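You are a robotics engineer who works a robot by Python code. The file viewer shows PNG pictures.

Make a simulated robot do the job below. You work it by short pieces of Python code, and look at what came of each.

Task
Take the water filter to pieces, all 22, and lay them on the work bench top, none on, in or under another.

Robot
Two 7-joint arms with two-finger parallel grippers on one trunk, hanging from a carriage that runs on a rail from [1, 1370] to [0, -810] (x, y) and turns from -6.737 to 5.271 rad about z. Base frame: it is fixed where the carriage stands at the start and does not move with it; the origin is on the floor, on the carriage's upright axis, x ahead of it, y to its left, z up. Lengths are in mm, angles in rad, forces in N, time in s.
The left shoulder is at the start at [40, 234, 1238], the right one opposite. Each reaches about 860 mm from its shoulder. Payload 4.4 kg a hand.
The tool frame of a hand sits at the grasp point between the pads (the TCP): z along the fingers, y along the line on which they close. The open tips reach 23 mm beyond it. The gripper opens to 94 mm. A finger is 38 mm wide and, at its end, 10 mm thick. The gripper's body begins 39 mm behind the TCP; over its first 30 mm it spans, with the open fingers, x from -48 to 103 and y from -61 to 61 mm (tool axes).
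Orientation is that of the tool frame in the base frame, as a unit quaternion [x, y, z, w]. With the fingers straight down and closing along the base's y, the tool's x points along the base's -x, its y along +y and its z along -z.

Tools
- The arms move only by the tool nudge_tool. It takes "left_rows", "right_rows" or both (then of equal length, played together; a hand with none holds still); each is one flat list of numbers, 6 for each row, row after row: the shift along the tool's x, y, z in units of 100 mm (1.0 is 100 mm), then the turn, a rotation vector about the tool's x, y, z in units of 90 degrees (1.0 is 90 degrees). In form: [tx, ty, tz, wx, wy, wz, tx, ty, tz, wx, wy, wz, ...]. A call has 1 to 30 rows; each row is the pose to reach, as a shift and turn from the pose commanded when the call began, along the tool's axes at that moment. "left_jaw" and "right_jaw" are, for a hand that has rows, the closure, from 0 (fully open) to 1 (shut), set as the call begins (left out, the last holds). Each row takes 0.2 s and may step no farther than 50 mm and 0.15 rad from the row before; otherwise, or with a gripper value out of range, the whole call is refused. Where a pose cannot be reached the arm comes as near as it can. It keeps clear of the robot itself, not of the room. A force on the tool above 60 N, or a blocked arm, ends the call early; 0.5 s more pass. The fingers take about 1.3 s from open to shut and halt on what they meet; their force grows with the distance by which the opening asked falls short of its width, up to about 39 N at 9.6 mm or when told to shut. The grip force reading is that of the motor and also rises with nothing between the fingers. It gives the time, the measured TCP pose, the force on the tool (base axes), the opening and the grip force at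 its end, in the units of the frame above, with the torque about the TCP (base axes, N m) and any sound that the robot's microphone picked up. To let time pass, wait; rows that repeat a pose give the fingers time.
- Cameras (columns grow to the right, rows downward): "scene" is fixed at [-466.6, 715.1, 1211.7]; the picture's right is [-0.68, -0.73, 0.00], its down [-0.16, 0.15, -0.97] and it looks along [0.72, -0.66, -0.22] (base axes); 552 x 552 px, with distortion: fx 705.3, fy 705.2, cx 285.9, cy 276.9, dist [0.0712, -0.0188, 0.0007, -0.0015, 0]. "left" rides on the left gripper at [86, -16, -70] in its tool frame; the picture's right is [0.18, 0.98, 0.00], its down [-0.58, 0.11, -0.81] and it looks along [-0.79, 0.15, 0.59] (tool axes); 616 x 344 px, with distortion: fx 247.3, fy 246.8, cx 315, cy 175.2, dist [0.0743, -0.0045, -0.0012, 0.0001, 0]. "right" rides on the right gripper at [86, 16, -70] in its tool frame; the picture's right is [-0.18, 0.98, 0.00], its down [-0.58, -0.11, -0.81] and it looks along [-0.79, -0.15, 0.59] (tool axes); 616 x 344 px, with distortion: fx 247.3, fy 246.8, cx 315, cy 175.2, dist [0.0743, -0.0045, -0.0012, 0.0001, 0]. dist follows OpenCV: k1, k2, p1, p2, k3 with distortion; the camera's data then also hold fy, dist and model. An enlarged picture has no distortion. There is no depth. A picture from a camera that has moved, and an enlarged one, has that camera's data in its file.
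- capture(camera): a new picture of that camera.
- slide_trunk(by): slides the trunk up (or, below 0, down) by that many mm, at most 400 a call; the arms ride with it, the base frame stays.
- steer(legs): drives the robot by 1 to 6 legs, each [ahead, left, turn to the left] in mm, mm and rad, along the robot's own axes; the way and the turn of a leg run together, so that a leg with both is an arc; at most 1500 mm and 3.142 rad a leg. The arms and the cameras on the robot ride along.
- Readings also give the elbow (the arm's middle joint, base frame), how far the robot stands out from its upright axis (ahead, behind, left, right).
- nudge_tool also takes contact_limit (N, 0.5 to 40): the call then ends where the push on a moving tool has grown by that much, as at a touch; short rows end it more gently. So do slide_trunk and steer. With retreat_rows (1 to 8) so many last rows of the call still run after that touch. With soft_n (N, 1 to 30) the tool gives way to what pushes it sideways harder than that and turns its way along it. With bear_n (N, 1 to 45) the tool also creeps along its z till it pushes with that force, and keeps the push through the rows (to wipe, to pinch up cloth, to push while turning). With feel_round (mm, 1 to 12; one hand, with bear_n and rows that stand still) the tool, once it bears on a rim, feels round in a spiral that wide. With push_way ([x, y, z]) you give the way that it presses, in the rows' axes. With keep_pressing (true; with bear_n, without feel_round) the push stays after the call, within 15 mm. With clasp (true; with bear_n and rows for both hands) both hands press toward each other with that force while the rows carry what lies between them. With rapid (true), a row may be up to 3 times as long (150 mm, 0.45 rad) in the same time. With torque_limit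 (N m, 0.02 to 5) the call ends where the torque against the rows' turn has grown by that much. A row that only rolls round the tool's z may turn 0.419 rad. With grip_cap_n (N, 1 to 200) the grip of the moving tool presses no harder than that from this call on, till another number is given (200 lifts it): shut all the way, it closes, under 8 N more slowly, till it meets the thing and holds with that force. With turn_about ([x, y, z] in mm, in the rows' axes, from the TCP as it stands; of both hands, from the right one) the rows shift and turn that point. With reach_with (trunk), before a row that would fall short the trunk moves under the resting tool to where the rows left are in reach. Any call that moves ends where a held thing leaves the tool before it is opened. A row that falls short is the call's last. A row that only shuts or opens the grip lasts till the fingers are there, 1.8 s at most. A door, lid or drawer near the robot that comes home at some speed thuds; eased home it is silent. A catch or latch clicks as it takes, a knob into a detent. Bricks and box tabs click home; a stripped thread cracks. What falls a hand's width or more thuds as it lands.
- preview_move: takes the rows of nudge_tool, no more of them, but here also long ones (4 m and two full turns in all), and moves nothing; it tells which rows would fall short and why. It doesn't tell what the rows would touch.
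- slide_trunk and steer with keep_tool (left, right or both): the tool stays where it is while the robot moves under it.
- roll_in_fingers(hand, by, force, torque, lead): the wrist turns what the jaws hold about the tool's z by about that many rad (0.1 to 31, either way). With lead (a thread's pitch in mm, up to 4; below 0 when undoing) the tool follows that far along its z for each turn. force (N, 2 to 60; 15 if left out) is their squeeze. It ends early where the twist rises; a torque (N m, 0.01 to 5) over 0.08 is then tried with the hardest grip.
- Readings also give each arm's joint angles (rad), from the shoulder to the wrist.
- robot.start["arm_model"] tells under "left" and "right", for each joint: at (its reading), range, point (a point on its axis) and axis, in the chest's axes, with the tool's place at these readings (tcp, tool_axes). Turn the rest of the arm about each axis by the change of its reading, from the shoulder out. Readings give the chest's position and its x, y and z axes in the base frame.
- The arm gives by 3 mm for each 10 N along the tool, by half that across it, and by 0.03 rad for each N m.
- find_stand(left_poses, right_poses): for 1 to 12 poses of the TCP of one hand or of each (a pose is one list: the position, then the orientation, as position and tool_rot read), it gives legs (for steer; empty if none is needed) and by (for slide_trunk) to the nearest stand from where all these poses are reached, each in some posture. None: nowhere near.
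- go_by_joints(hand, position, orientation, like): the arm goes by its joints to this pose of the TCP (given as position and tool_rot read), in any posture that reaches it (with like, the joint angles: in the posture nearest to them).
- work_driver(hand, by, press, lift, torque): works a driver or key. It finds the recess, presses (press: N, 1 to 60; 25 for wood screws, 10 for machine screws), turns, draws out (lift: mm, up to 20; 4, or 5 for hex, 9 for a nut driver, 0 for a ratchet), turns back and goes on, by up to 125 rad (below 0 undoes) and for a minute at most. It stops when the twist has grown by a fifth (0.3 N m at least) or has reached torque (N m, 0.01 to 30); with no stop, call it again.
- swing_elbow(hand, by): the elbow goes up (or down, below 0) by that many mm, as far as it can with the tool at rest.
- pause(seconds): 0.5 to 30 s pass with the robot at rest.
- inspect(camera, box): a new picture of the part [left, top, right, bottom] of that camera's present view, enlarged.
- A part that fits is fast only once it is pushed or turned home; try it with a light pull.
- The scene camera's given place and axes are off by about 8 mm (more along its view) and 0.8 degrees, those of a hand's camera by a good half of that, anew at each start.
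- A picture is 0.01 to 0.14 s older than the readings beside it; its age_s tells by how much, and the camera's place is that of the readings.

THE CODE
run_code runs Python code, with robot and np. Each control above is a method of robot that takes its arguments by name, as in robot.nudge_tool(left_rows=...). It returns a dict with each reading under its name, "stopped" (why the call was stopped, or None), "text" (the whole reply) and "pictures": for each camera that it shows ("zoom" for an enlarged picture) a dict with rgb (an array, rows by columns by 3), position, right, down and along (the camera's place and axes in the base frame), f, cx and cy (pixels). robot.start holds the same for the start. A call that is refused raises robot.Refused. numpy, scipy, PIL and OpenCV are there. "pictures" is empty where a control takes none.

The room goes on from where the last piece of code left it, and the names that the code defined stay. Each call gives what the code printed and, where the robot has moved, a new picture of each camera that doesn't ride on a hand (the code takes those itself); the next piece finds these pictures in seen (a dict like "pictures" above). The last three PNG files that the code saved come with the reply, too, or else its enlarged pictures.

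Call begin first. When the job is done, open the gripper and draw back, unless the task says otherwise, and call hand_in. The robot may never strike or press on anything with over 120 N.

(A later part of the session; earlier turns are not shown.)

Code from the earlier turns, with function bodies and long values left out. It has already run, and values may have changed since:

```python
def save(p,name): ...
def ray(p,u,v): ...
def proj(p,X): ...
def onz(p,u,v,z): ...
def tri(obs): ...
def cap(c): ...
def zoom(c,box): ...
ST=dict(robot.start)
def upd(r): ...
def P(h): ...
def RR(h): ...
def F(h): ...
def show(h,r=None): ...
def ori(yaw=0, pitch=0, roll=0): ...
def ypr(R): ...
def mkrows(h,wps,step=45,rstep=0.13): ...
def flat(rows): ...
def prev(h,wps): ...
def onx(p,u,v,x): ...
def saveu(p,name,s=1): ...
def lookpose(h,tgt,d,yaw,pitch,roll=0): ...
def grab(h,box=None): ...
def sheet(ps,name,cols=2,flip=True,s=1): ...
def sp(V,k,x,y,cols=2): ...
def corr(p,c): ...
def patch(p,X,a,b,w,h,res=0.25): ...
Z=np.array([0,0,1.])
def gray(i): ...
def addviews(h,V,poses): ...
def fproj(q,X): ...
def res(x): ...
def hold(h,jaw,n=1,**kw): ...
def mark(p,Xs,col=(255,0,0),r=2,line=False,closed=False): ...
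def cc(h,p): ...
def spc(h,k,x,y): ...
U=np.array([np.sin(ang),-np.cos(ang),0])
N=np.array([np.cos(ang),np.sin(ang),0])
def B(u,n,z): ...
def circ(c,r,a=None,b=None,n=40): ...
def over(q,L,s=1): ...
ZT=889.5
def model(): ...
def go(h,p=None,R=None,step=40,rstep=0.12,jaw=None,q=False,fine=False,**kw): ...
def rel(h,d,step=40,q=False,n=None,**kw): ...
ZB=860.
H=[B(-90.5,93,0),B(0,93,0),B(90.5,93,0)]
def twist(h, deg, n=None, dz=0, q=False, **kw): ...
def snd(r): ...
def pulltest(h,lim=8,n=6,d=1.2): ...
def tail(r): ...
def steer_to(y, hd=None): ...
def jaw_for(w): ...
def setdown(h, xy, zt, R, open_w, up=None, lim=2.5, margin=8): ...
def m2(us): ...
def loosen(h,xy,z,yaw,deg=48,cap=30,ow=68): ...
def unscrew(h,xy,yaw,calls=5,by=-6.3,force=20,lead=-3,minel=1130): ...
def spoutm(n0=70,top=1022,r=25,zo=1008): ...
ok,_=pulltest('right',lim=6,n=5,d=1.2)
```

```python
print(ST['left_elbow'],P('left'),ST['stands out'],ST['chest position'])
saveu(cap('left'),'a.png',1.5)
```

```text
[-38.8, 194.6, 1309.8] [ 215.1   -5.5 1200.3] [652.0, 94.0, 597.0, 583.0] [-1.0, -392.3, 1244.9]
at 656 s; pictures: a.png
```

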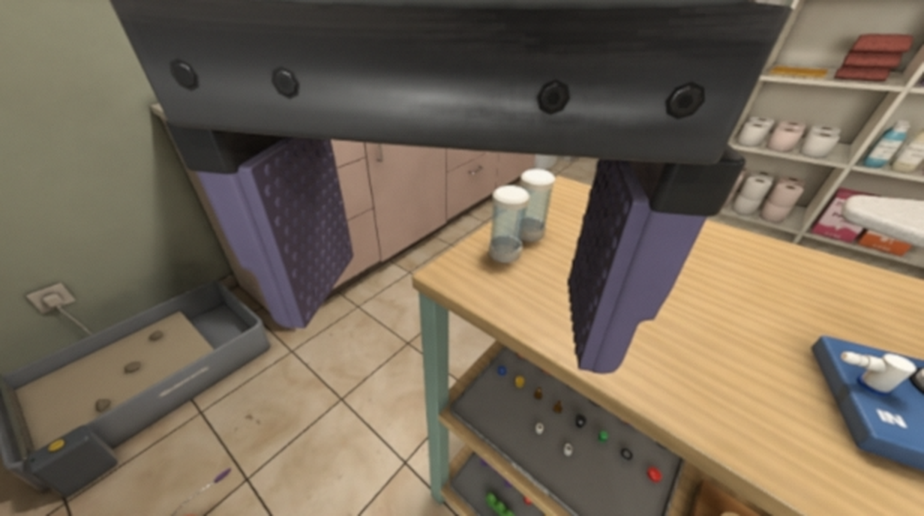

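```python
steer_to(270)
print(ST['right_elbow'])
setdown('right',(810,210),ZB+113,ori(45,0),78,up=90)
saveu(cap('right'),'b.png',1.5); print(ST['right_elbow'])
```

```text
chest [0.3, 265.0, 1244.8] [-0.9, 261.5, 0.538] L [ 209.8  657.1 1201.5] R [ 742.1  197.8 1160.1]
[515.6, -17.0, 1229.6]
expected 973.0
right t 667.4 p [809.9 210.5 974. ] rpy [44.9  0.2 -0.2] F [0.5 0.6 0.9] T [ 0.01  0.07 -0.02] w 57.9 g 31.0 stop stopped in row 10 (right hand): the force on the tool changed by as much as was asked; the commanded pose now lies on the row's line, as far along as the tool got
[524.9, 51.2, 1195.9]
at 670 s; pictures: scene, b.png
```

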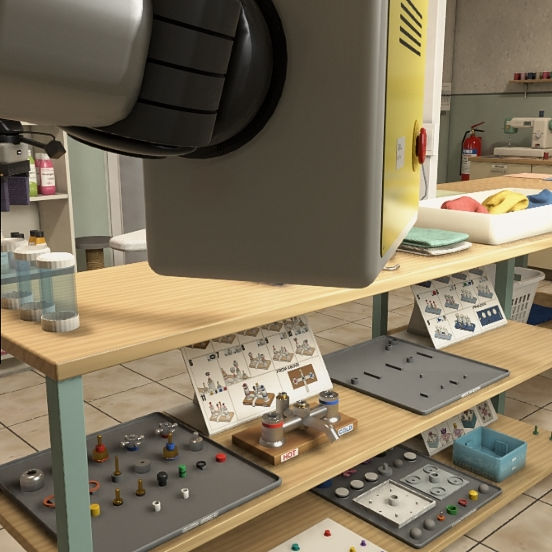

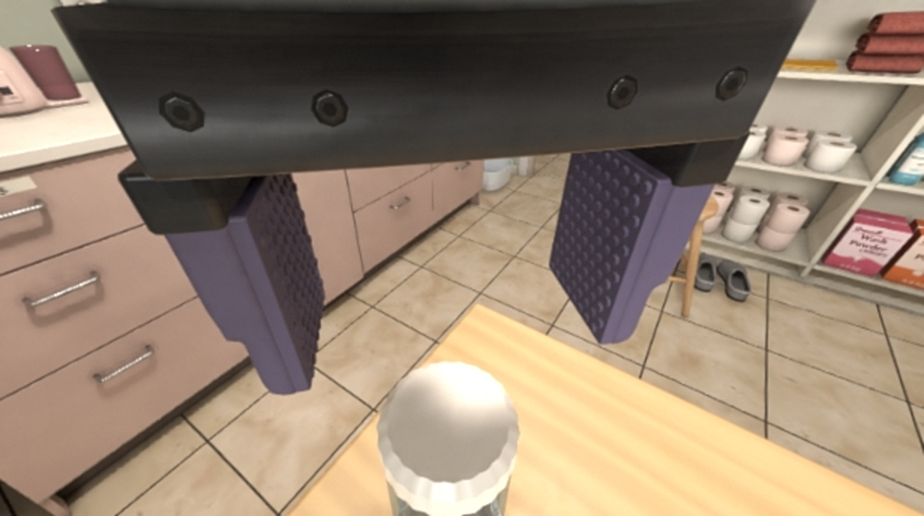

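```python
go('right',(680,150,1100),ori(20,0),q=True)
steer_to(-320)
H[0]=np.array([687.0,-295.8,0]); H[1]=np.array([714.6,-381.8,0]); H[2]=np.array([741.0,-468.2,0])
def m3(us):
    return [c for u in us for c in (circ(u+Z*997,15.5),circ(u+Z*981,15.5),circ(u+Z*981,20.5),circ(u+Z*902,24.5),circ(u+Z*893,29))]
go('right',H[1]+Z*1060-N*110,ori(20,0),fine=True)
z1=cc('right',zoom('right',[170,30,470,200]))
go('right',H[0]+Z*1045-N*30,ori(17.3,0),fine=True,jaw=jaw_for(55))
z2=cc('right',zoom('right',[170,10,470,180]))
sheet([over(z,m3(H),2) for z in (z1,z2)],'a.png',cols=1); print(ST['right_joint angles'],ST['right_elbow'])
save(over(cc('scene',zoom('scene',[240,200,330,290])),m3(H),2),'b.png')
```

```text
chest [0.9, -316.0, 1244.7] [0.1, -313.9, 0.542] L [ 209.3   75.2 1200.6] R [ 681.3 -429.5 1100.4]
right t 677.4 p [ 609.5 -414.9 1059.9] rpy [20.2 -0.   0.5] F [-0.8 -0.1 -0.1] T [ 0.   -0.01  0.02] w 78.4 g 0.1 stop None
right t 680.5 p [ 656.8 -304.  1045. ] rpy [17.5 -0.3  0.1] F [0.3 0.4 0.1] T [-0.05 -0.01 -0.01] w 54.6 g 0.1 stop None
[1.171, 0.845, -1.07, 1.576, 1.309, -1.761, 0.874] [508.2, -591.1, 1154.0]
at 681 s; pictures: scene, a.png, b.png
```

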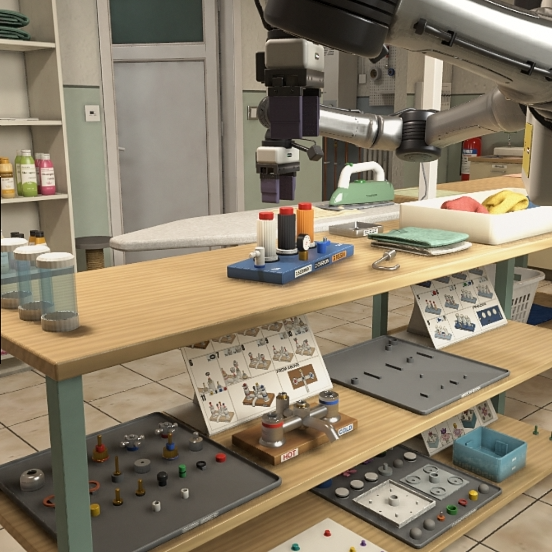

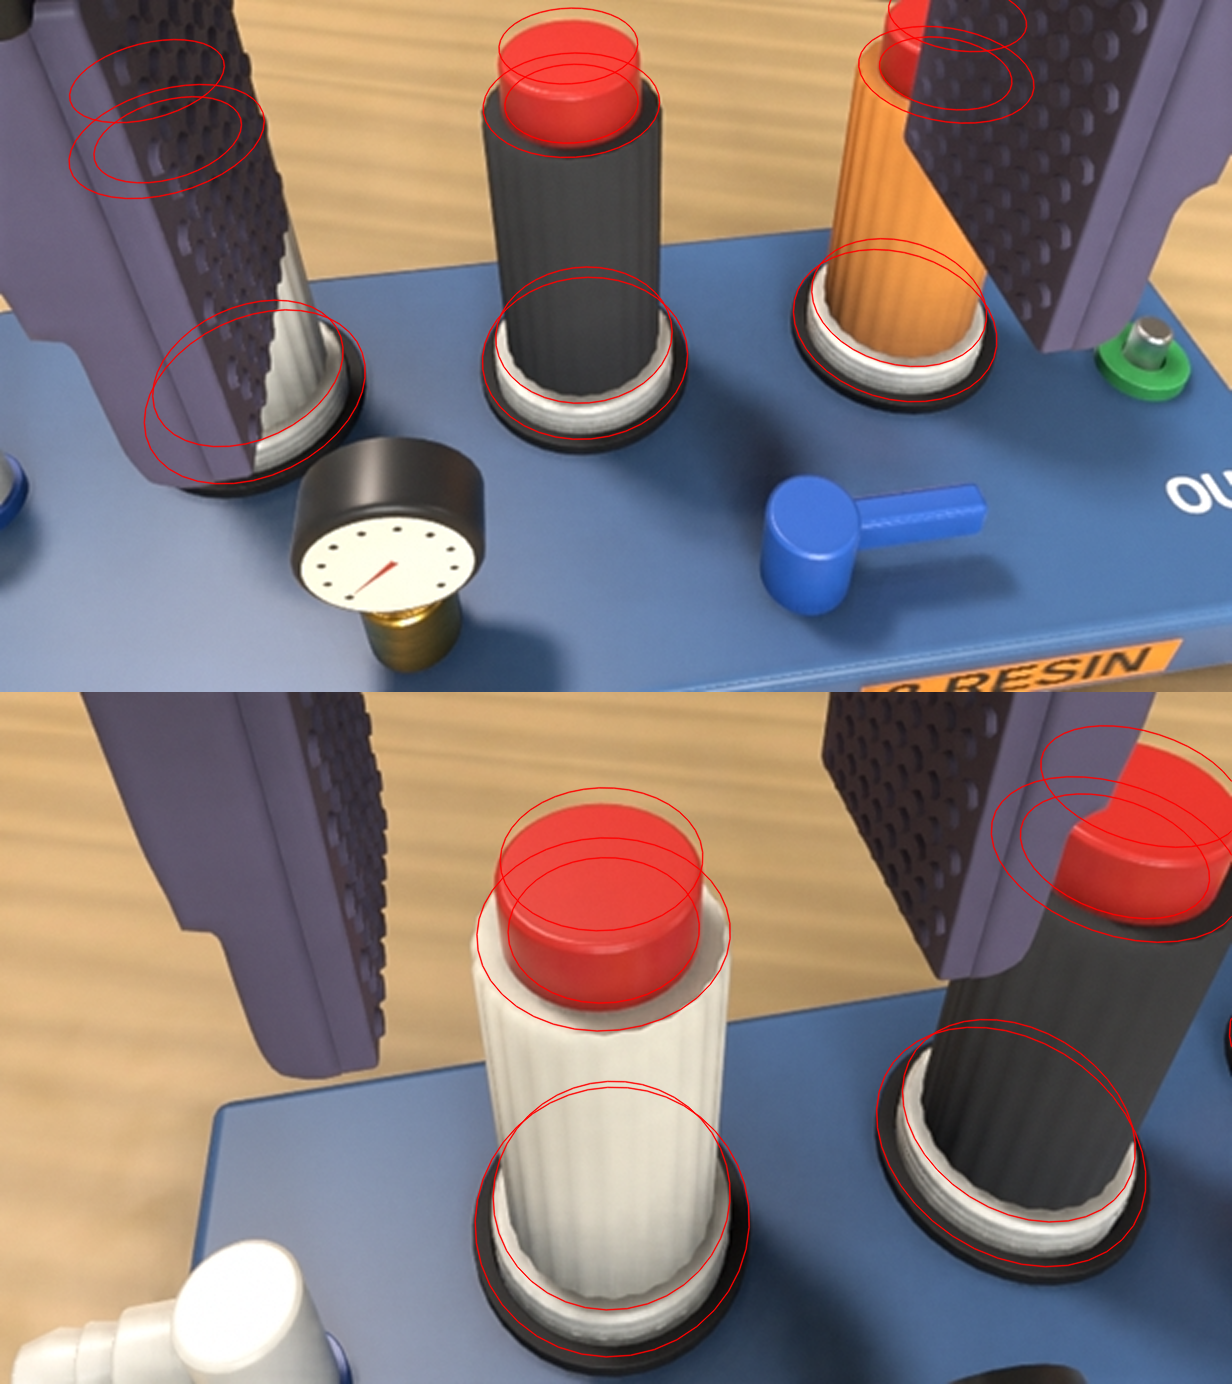

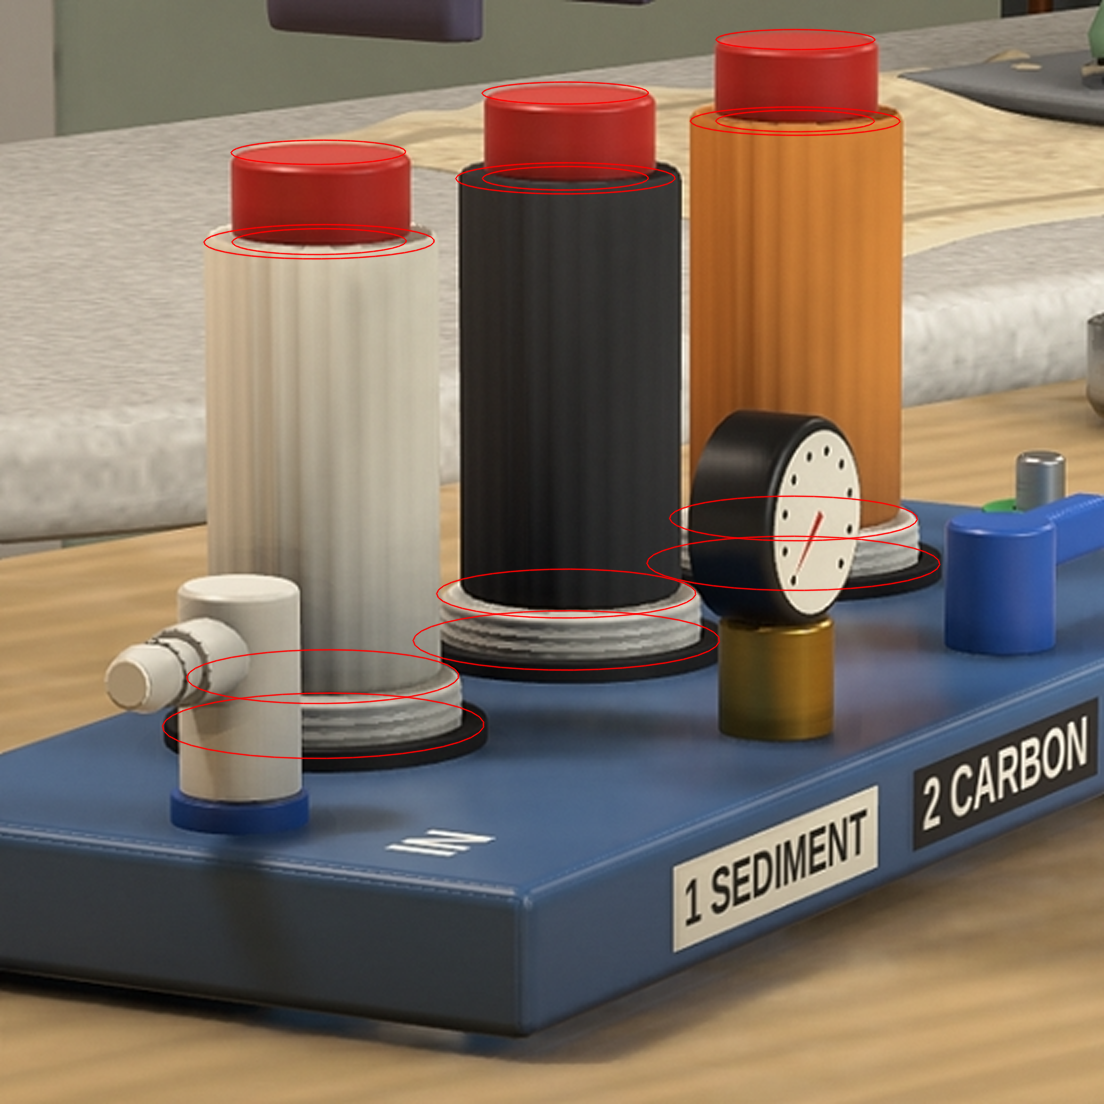

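```python
H=[h_-N*0.8 for h_ in H]
def grip_top(h,xy,z,yaw,ow,cap=30,pre=30):
    go(h,xy+Z*(z+pre),ori(yaw,0),jaw=jaw_for(ow),fine=True,q=True)
    r=go(h,xy+Z*z,ori(yaw,0),step=6,contact_limit=3,fine=True,q=True)
    if r['stopped']: return False
    hold(h,1,grip_cap_n=cap); upd(robot.pause(seconds=0.5)); show(h); return True
if grip_top('right',H[0],1008.5,17.3,48):
    print(pulltest('right',lim=11,n=10,d=1.0)); show('right')
save(zoom('scene',[215,170,365,320]),'a.png'); saveu(cap('right'),'b.png',1.5)
```

```text
right t 687.1 p [ 686.3 -297.6 1008.8] rpy [17.  -0.2  0.1] F [-0.5  0.5 -0.8] T [0.02 0.05 0.01] w 31.1 g 26.5 stop None
  z 1009.3 F [ 0.6 -1.  -0.1]
  z 1011.0 F [ 0.5 -0.8 -0.8]
  z 1012.2 F [-0.9  0.3  0.1]
  z 1013.9 F [-0.3  0.2 -0.3]
  z 1012.4 F [ 0.  -0.3  0.4]
  z 1014.9 F [ 0.7 -0.1 -0.1]
  z 1015.0 F [0.1 0.4 0.4]
  z 1015.7 F [ 0.6 -0.3  0.3]
  z 1017.6 F [ 0.   0.5 -0.4]
  z 1017.6 F [-0.1  0.5 -0.7]
(True, 10.0)
right t 692.3 p [ 686.4 -295.4 1017.6] rpy [17.  -0.2  0.1] F [-0.1  0.5 -0.7] T [-0.02 -0.01 -0.01] w 31.1 g 26.2 stop None
at 692 s; pictures: scene, a.png, b.png
```

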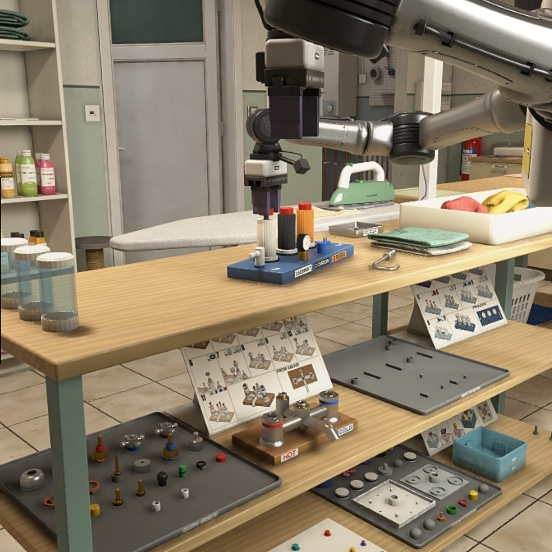

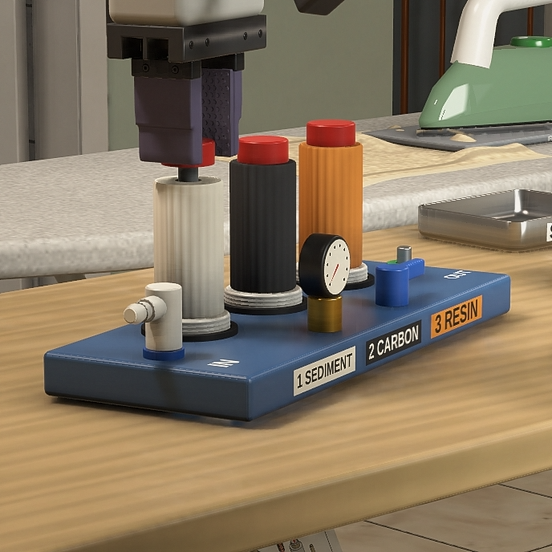

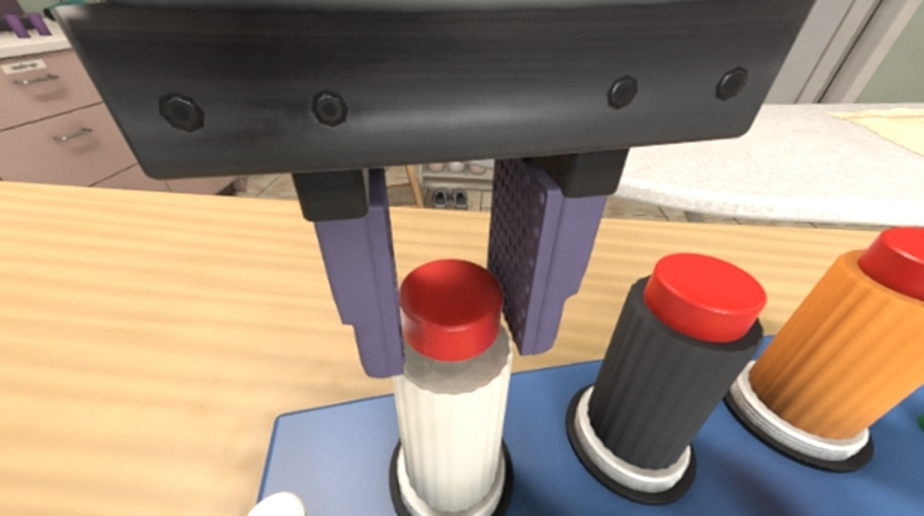

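```python
r=rel('right',(0,0,15),step=3,contact_limit=3); snd(r)
save(zoom('scene',[235,175,305,245]),'a.png')
```

```text
right t 693.7 p [ 685.4 -298.1 1033.2] rpy [17.  -0.2  0.1] F [-0.7 -0.4  0. ] T [-0.01 -0.03  0.02] w 31.1 g 26.6 stop None
at 694 s; pictures: scene, a.png
```

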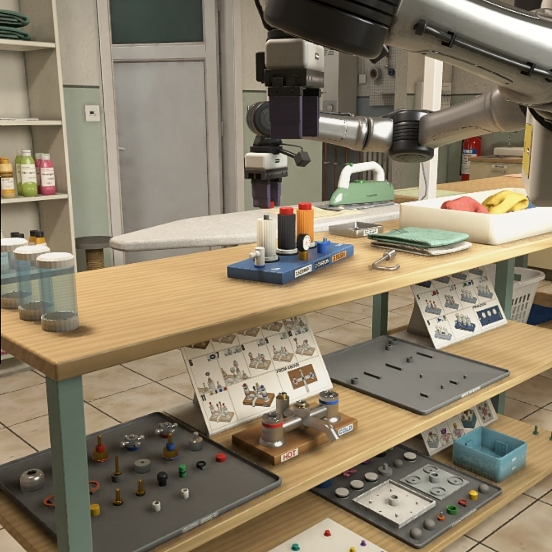

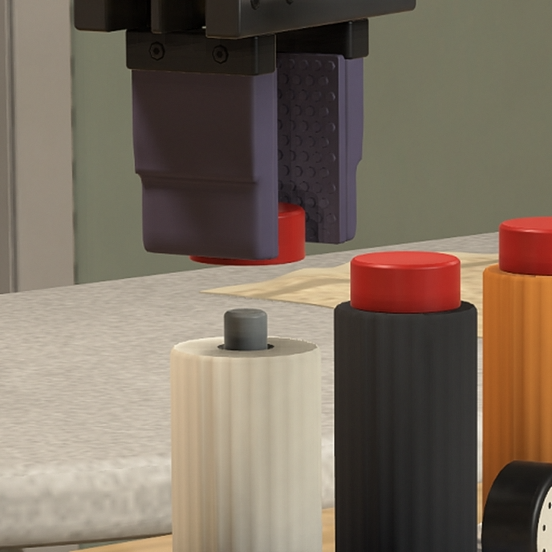

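```python
go('right',H[0]+Z*1130,q=True)
upd(robot.slide_trunk(by=-60))
steer_to(60)
setdown('right',(790,0),886.5,ori(17,0),48,up=60); print(ST['right_elbow'])
saveu(cap('right'),'b.png',1.5)
go('right',(700,-20,1070),ori(17,0),q=True)
steer_to(-320)
if grip_top('right',H[1],1008.5,17.3,48):
    ok,_=pulltest('right',lim=8,n=4,d=1.5)
    if ok: r=rel('right',(0,0,25),step=3,contact_limit=3); snd(r)
save(zoom('scene',[240,175,330,265]),'a.png')
```

```text
chest [0.4, 60.9, 1187.5] [-2.7, 62.2, 0.549] L [ 209.7  454.5 1141.4] R [ 689.3   86.6 1070.2]
expected 886.5
right t 707.1 p [792.3  -0.8 886.7] rpy [17. -0.  0.] F [ 0.1 -0.2 -0.4] T [-0.01 -0.02  0.  ] w 31.1 g 26.4 stop stopped in row 11 (right hand): the force on the tool changed by as much as was asked; the commanded pose now lies on the row's line, as far along as the tool got
[520.6, -185.2, 1112.3]
chest [-0.7, -313.7, 1182.2] [1.4, -316.2, 0.538] L [ 209.2   76.2 1141. ] R [ 699.5 -398.6 1071. ]
right t 719.9 p [ 713.4 -380.9 1008.3] rpy [16.7 -0.6 -0.1] F [-0.2 -0.3  0.5] T [ 0.01 -0.03  0.02] w 31.1 g 26.9 stop None
  z 1009.2 F [ 0.1 -0.5 -0.9]
  z 1010.8 F [ 0.9 -0.5 -0.4]
  z 1012.8 F [ 0.   0.  -0.5]
  z 1013.9 F [-2.1 -0.8  0.2]
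right t 724.0 p [ 712.7 -382.1 1038.5] rpy [16.7 -0.6 -0.1] F [ 0.1 -1.1 -0.1] T [ 0.02 -0.01 -0.03] w 31.1 g 26.3 stop None
at 724 s; pictures: scene, b.png, a.png
```

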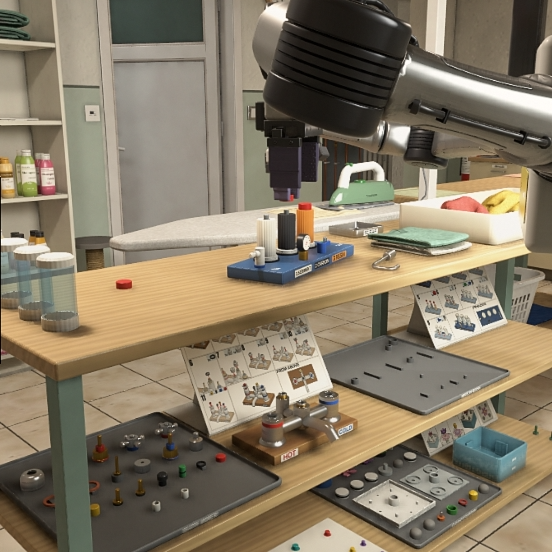

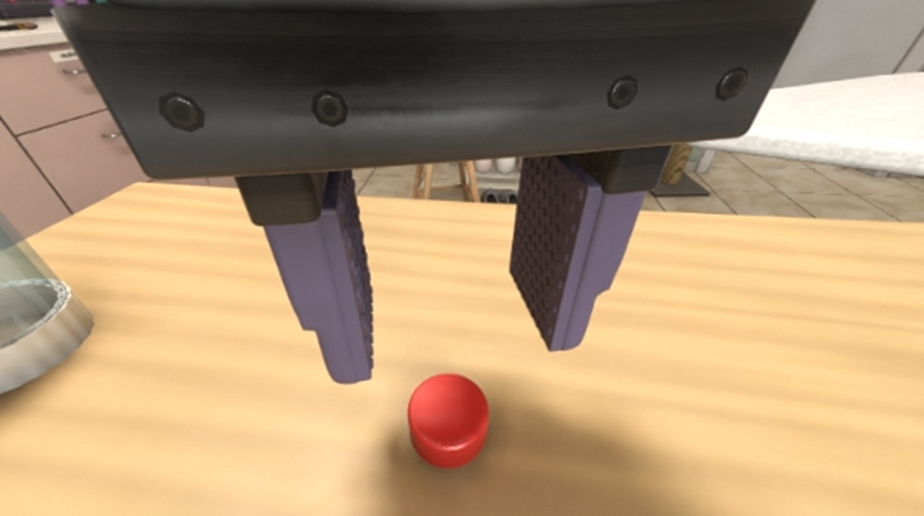

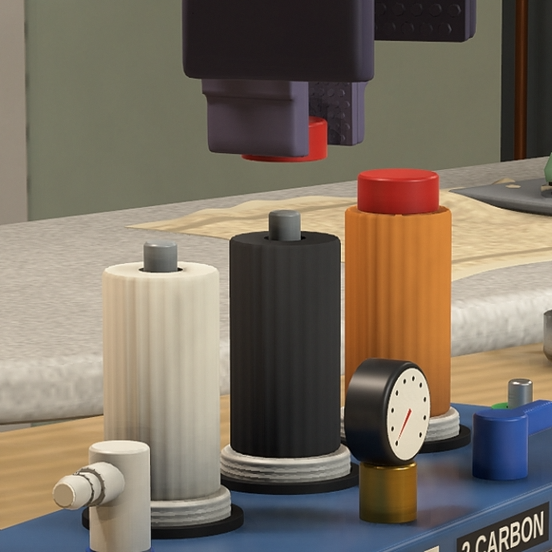

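```python
go('right',H[1]+Z*1070,q=True)
go('left',P('left')+Z*170,q=True)
steer_to(0)
setdown('right',(705,0),886.5,ori(17,0),48,up=60); print(ST['right_elbow'])
go('right',(700,-60,1070),ori(17,0),q=True)
steer_to(-380)
if grip_top('right',H[2],1008.5,17.3,48):
    ok,_=pulltest('right',lim=8,n=4,d=1.5)
    if ok: r=rel('right',(0,0,25),step=3,contact_limit=3); snd(r)
save(zoom('scene',[240,175,330,265]),'a.png')
```

```text
chest [0.4, -4.5, 1183.0] [-2.3, -4.5, 0.538] L [ 210.1  388.  1310.8] R [ 714.4  -69.2 1071.2]
expected 886.5
right t 737.1 p [703.6   1.  886. ] rpy [17.1 -0.1 -0.3] F [-0.4  0.5 -0.4] T [-0.03  0.   -0.03] w 31.1 g 26.2 stop stopped in row 13 (right hand): the force on the tool changed by as much as was asked; the commanded pose now lies on the row's line, as far along as the tool got
[512.0, -262.5, 1091.6]
chest [-0.2, -388.6, 1182.3] [3.7, -391.1, 0.55] L [ 207.5    5.5 1311. ] R [ 699.9 -440.7 1069.6]
right t 749.9 p [ 739.9 -468.7 1008.2] rpy [17.1 -0.1 -0.1] F [ 0.  -0.4  0.3] T [0.01 0.   0.03] w 31.1 g 26.5 stop None
  z 1009.1 F [ 0.3 -0.3  0.4]
  z 1010.4 F [ 0.2 -0.6 -0.6]
  z 1013.3 F [ 0.4 -0.3  0.1]
  z 1015.2 F [ 0.   0.8 -0.4]
right t 754.5 p [ 739.6 -468.4 1040.3] rpy [17.1 -0.1 -0.1] F [ 0.   0.2 -0.1] T [0.   0.01 0.03] w 31.1 g 26.3 stop None
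at 755 s; pictures: scene, a.png
```

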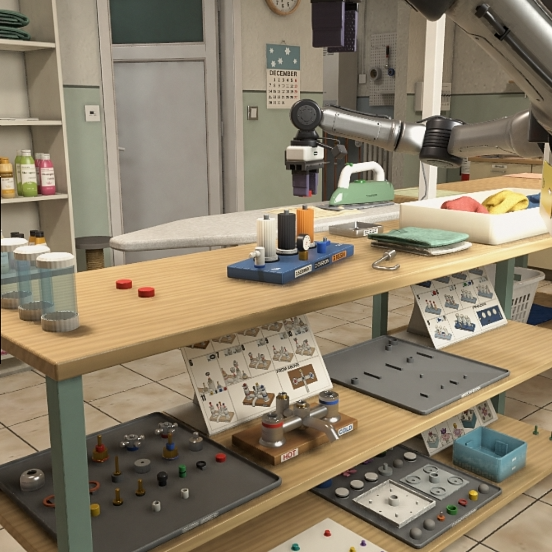

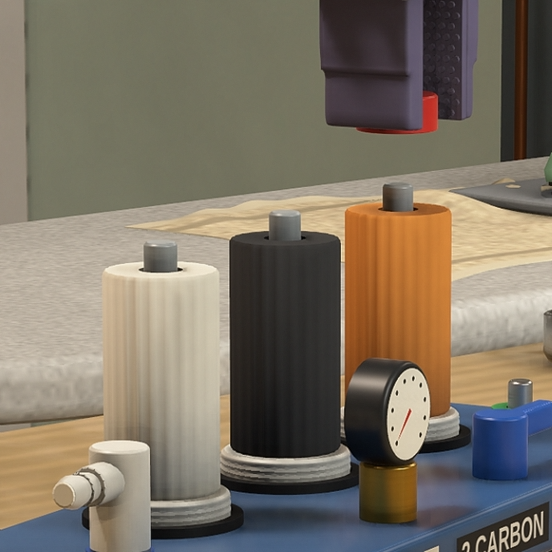

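```python
go('right',H[2]+Z*1070,q=True)
steer_to(80)
setdown('right',(620,0),886.5,ori(17,0),48,up=60); print(ST['right_elbow'])
go('right',(680,-20,1070),ori(17,0),q=True)
steer_to(-280)
if grip_top('right',H[0],976,17.3,58,cap=18,pre=50):
    ok,_=pulltest('right',lim=8,n=4,d=1.5)
    if ok: r=rel('right',(0,0,40),step=4,contact_limit=3); snd(r)
save(zoom('scene',[230,175,330,275]),'a.png'); saveu(cap('right'),'b.png',1.5)
```

```text
chest [-0.2, 80.9, 1182.0] [0.2, 81.2, 0.539] L [ 212.1  473.6 1311.5] R [ 739.8   -5.6 1070.7]
expected 886.5
right t 766.4 p [621.2   1.6 886.4] rpy [17.1  0.2  0.1] F [ 0.4 -0.4  0.7] T [-0.02 -0.01  0.  ] w 31.1 g 26.0 stop stopped in row 10 (right hand): the force on the tool changed by as much as was asked; the commanded pose now lies on the row's line, as far along as the tool got
[465.9, -289.0, 1098.3]
chest [0.2, -271.7, 1181.9] [-2.2, -269.2, 0.531] L [ 213.   119.1 1312.5] R [ 678.4 -375.  1069.5]
right t 781.1 p [ 687.8 -295.7  975.1] rpy [17.5 -0.1  0.2] F [-1.1 -0.2  0.8] T [-0.04  0.05  0.01] w 41.5 g 15.5 stop None
  z 975.9 F [ 0.4  0.  -0.4]
  z 977.7 F [ 0.6  0.  -0.6]
  z 979.0 F [0.8 1.  0.6]
  z 980.8 F [-0.1 -0.5 -0.9]
right t 785.7 p [ 687.7 -294.8 1023.1] rpy [17.5 -0.1  0.2] F [-0.1  0.9 -0.5] T [-0.01 -0.01  0.03] w 41.5 g 15.4 stop None
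at 786 s; pictures: scene, a.png, b.png
```

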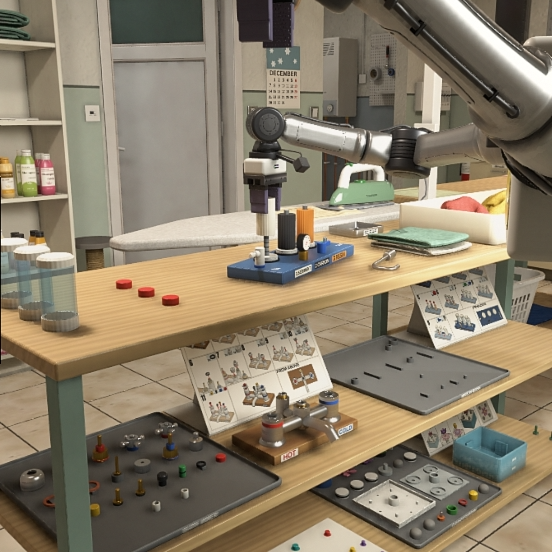

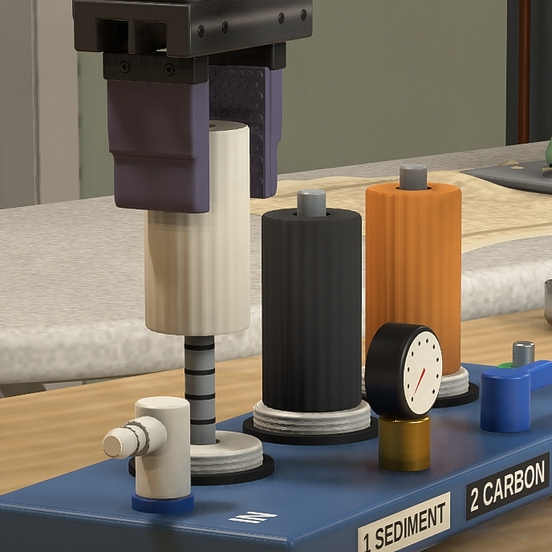

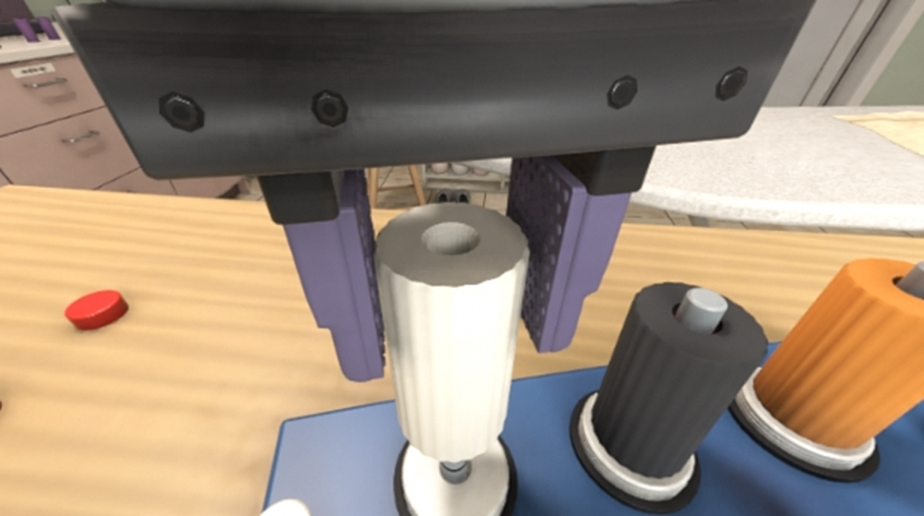

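```python
def cart_place(xy,yc):
    r=rel('right',(0,0,1115-P('right')[2]),step=5,contact_limit=3); snd(r)
    if r['stopped']: return False
    save(zoom('scene',[215,150,365,300]),'a.png')
    steer_to(yc)
    ok=setdown('right',xy,933.5,ori(0,0),60,up=70); print(ST['right_elbow'])
    saveu(cap('right'),'b.png',1.5)
    if ok: go('right',(xy[0]-20,xy[1]-20,1070),ori(10,0),q=True)
    return ok
def cart_pick(i,yc):
    steer_to(yc)
    if grip_top('right',H[i],976,17.3,58,cap=18,pre=50):
        ok,_=pulltest('right',lim=8,n=4,d=1.5)
        if ok: r=rel('right',(0,0,40),step=4,contact_limit=3); snd(r)
    save(zoom('scene',[230,175,330,275]),'c.png')
if cart_place((790,95),150): cart_pick(1,-330)
```

```text
right t 790.4 p [ 688.2 -293.7 1113.6] rpy [17.5  0.1  0.3] F [-0.5 -0.3 -0.5] T [-0.02 -0.02 -0.03] w 41.5 g 15.2 stop None
chest [-0.2, 149.8, 1180.3] [1.7, 150.6, 0.533] L [ 214.7  539.4 1311.4] R [ 687.1  127.  1113.5]
expected 933.5
right t 802.0 p [791.7  93.9 933.9] rpy [ 0.1 -0.   0. ] F [-1.2  0.4 -0.3] T [ 0.04  0.02 -0.01] w 41.5 g 15.6 stop stopped in row 14 (right hand): the force on the tool changed by as much as was asked; the commanded pose now lies on the row's line, as far along as the tool got
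[521.0, -91.2, 1146.6]
chest [-1.3, -332.8, 1185.8] [3.5, -331.0, 0.537] L [ 211.5   59.3 1310.7] R [ 769.9 -400.8 1069.4]
right t 816.7 p [ 714.2 -382.5  975.8] rpy [17.5  0.   0.1] F [0.2 0.3 0.6] T [ 0.01 -0.01 -0.03] w 41.6 g 15.1 stop None
  z 976.9 F [ 0.2  0.4 -0.5]
  z 979.0 F [-0.3 -0.7 -1.2]
  z 980.7 F [-0.5  0.1 -0.6]
  z 981.7 F [ 0.5 -0.2 -0.1]
right t 821.5 p [ 711.8 -381.2 1023.4] rpy [17.5  0.   0.1] F [-0.7  0.6 -1.2] T [ 0.   -0.01 -0.01] w 41.6 g 14.8 stop None
at 822 s; pictures: scene, a.png, b.png, c.png
```

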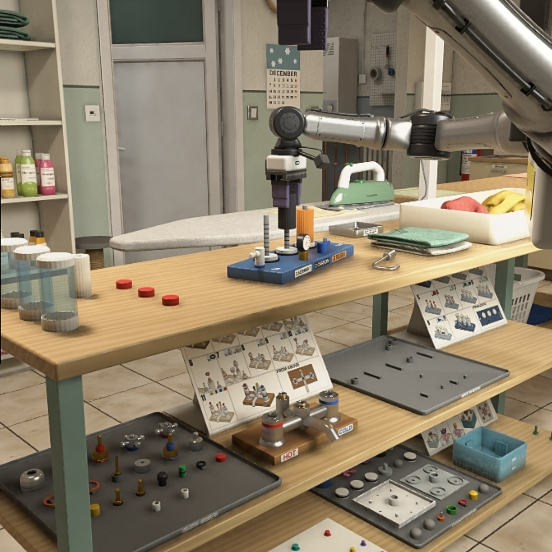

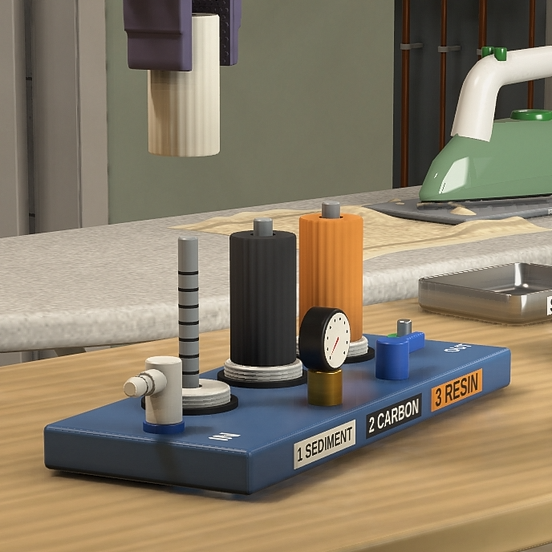

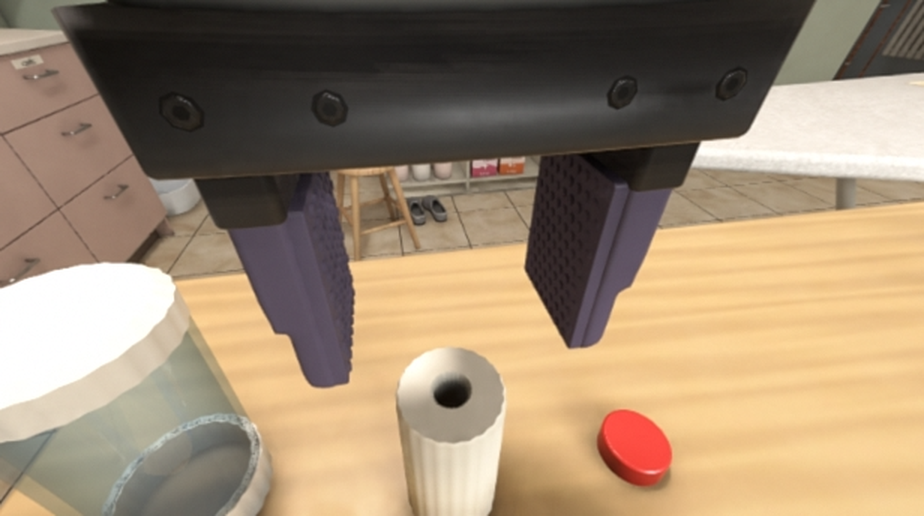

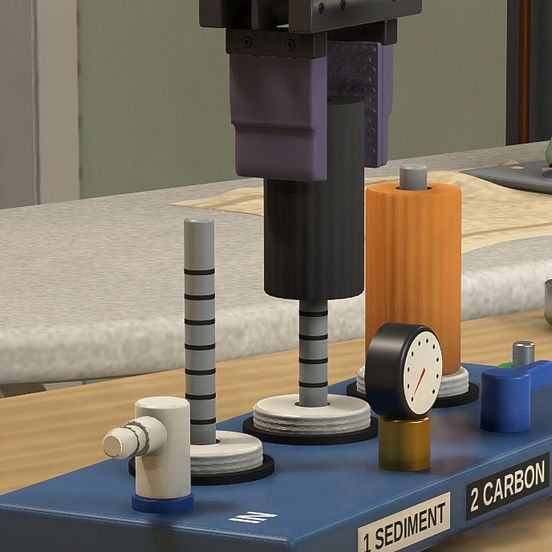

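```python
if cart_place((705,95),130): cart_pick(2,-390)
```

```text
right t 825.7 p [ 714.1 -382.  1114. ] rpy [17.5  0.   0.1] F [-0.2  0.5 -1.3] T [ 0.01  0.   -0.03] w 41.6 g 15.1 stop None
chest [-0.7, 129.6, 1185.0] [-0.2, 133.0, 0.546] L [ 210.6  522.8 1311.2] R [ 713.2   83.2 1114.3]
expected 933.5
right t 837.0 p [705.3  95.6 933.9] rpy [-0.2 -0.3 -0.1] F [ 0.2 -0.2 -0.1] T [-0.02 -0.01 -0.01] w 41.6 g 14.9 stop stopped in row 11 (right hand): the force on the tool changed by as much as was asked; the commanded pose now lies on the row's line, as far along as the tool got
[509.0, -163.6, 1135.7]
chest [0.7, -400.3, 1185.8] [0.1, -400.2, 0.55] L [ 207.    -5.4 1311.5] R [ 685.8 -448.1 1067.6]
right t 852.0 p [ 739.8 -468.6  976.8] rpy [17.5  0.4  0.3] F [ 0.  -0.2 -0.5] T [-0.01 -0.04  0.02] w 41.7 g 15.2 stop None
  z 977.4 F [ 0.  -0.8 -1.3]
  z 977.6 F [ 0.  -0.1 -0.7]
  z 980.9 F [ 0.   0.4 -0.9]
  z 980.3 F [-0.1  0.4 -1.2]
right t 856.7 p [ 739.1 -468.9 1022.5] rpy [17.4  0.3  0.3] F [ 0.3  0.1 -0.5] T [-0.01  0.01 -0.03] w 41.7 g 15.1 stop None
at 857 s; pictures: scene, a.png, b.png, c.png
```

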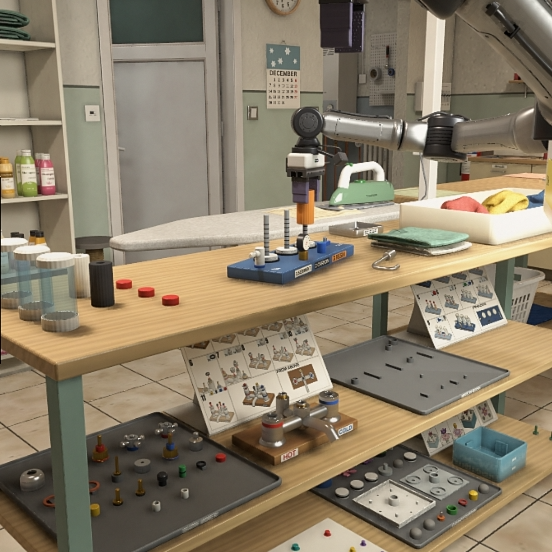

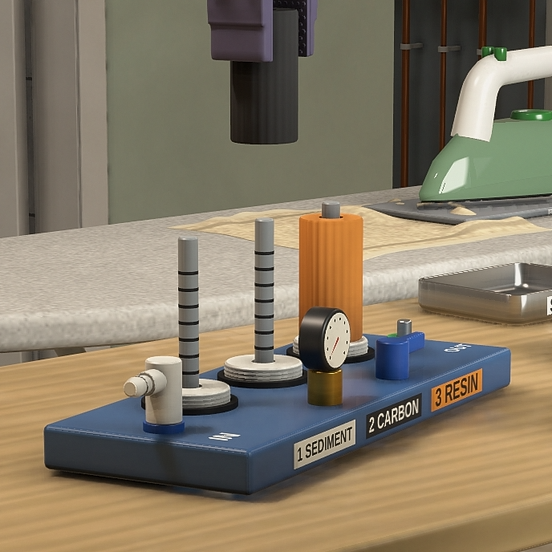

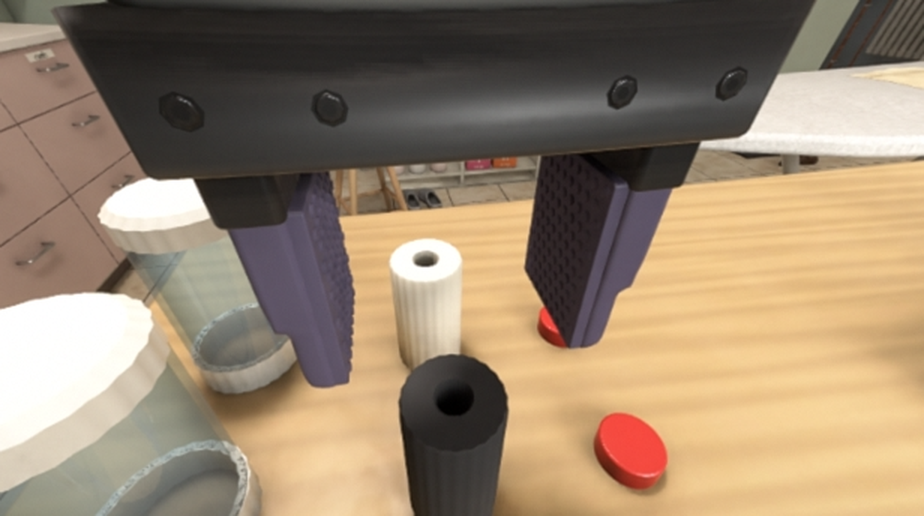

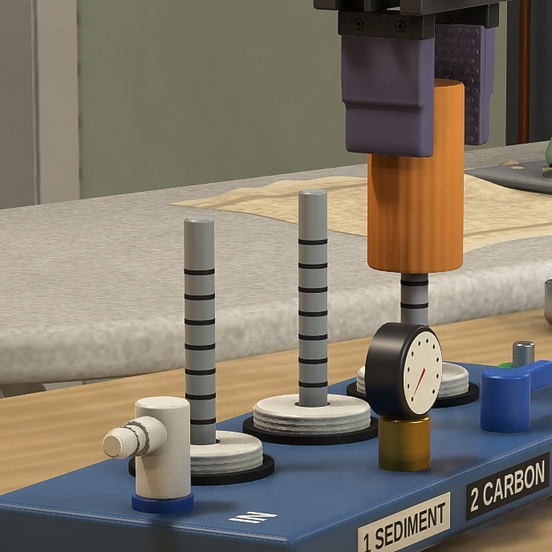

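```python
if cart_place((620,95),130):
    go('right',(600,60,1070),ori(17,0),q=True)
    steer_to(-310)
    O=H[1]-N*92.3; print(O)
    def m4():
        L=[circ(B(45,24,914),11),circ(B(45,24,ZT),11),circ(B(-45,24,ZT),10),circ(B(-45,15,930),19,U,Z),circ(B(-45,33,930),19,U,Z)]
        L+=[circ(B(-155,70,931),11),circ(B(-155,70,ZT),12),circ(B(155,70,ZT+5),12)]
        L+=[circ(h_+Z*992,6) for h_ in H]+[circ(h_+Z*902,6) for h_ in H]
        return L
    go('right',B(0,-50,1020),ori(20,0),fine=True,jaw=0)
    z1=cc('right',zoom('right',[170,30,470,200]))
    go('right',B(-110,10,1050),ori(-25,0),fine=True)
    z2=cc('right',zoom('right',[170,10,470,180]))
    sheet([over(z,m4(),2) for z in (z1,z2)],'c.png',cols=1); print(ST['right_joint angles'],ST['right_elbow'])
```

```text
right t 860.9 p [ 739.4 -469.4 1114.4] rpy [17.4  0.5  0.4] F [ 0.6 -0.7  0.2] T [-0.01  0.   -0.02] w 41.7 g 14.9 stop None
chest [1.4, 124.5, 1184.7] [-1.0, 123.9, 0.558] L [ 205.3  520.2 1311.3] R [ 739.3   61.5 1114.3]
expected 933.5
right t 871.3 p [620.6  95.3 934.5] rpy [-0.1  0.3 -0.1] F [ 0.2 -0.7  0.5] T [ 0.01  0.   -0.01] w 41.7 g 14.8 stop stopped in row 10 (right hand): the force on the tool changed by as much as was asked; the commanded pose now lies on the row's line, as far along as the tool got
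[496.7, -208.5, 1146.1]
chest [-0.3, -310.3, 1187.0] [0.9, -312.0, 0.557] L [ 205.2   83.8 1311.2] R [ 597.9 -379.1 1070.1]
[ 625.71 -409.49    0.  ]
right t 880.7 p [ 578.3 -422.5 1022.1] rpy [19.8 -0.4 -0.1] F [-0.6 -0.1 -0.4] T [ 0.02 -0.01 -0.03] w 93.6 g 0.0 stop None
right t 883.8 p [ 603.4 -301.8 1051.4] rpy [-25.1   0.2  -0.4] F [-1.2 -0.6  0.6] T [ 0.01  0.   -0.02] w 93.6 g 0.0 stop None
[1.388, 0.955, -1.262, 1.803, 1.501, -1.758, 1.817] [510.8, -609.3, 1156.3]
at 884 s; pictures: scene, a.png, b.png, c.png
```

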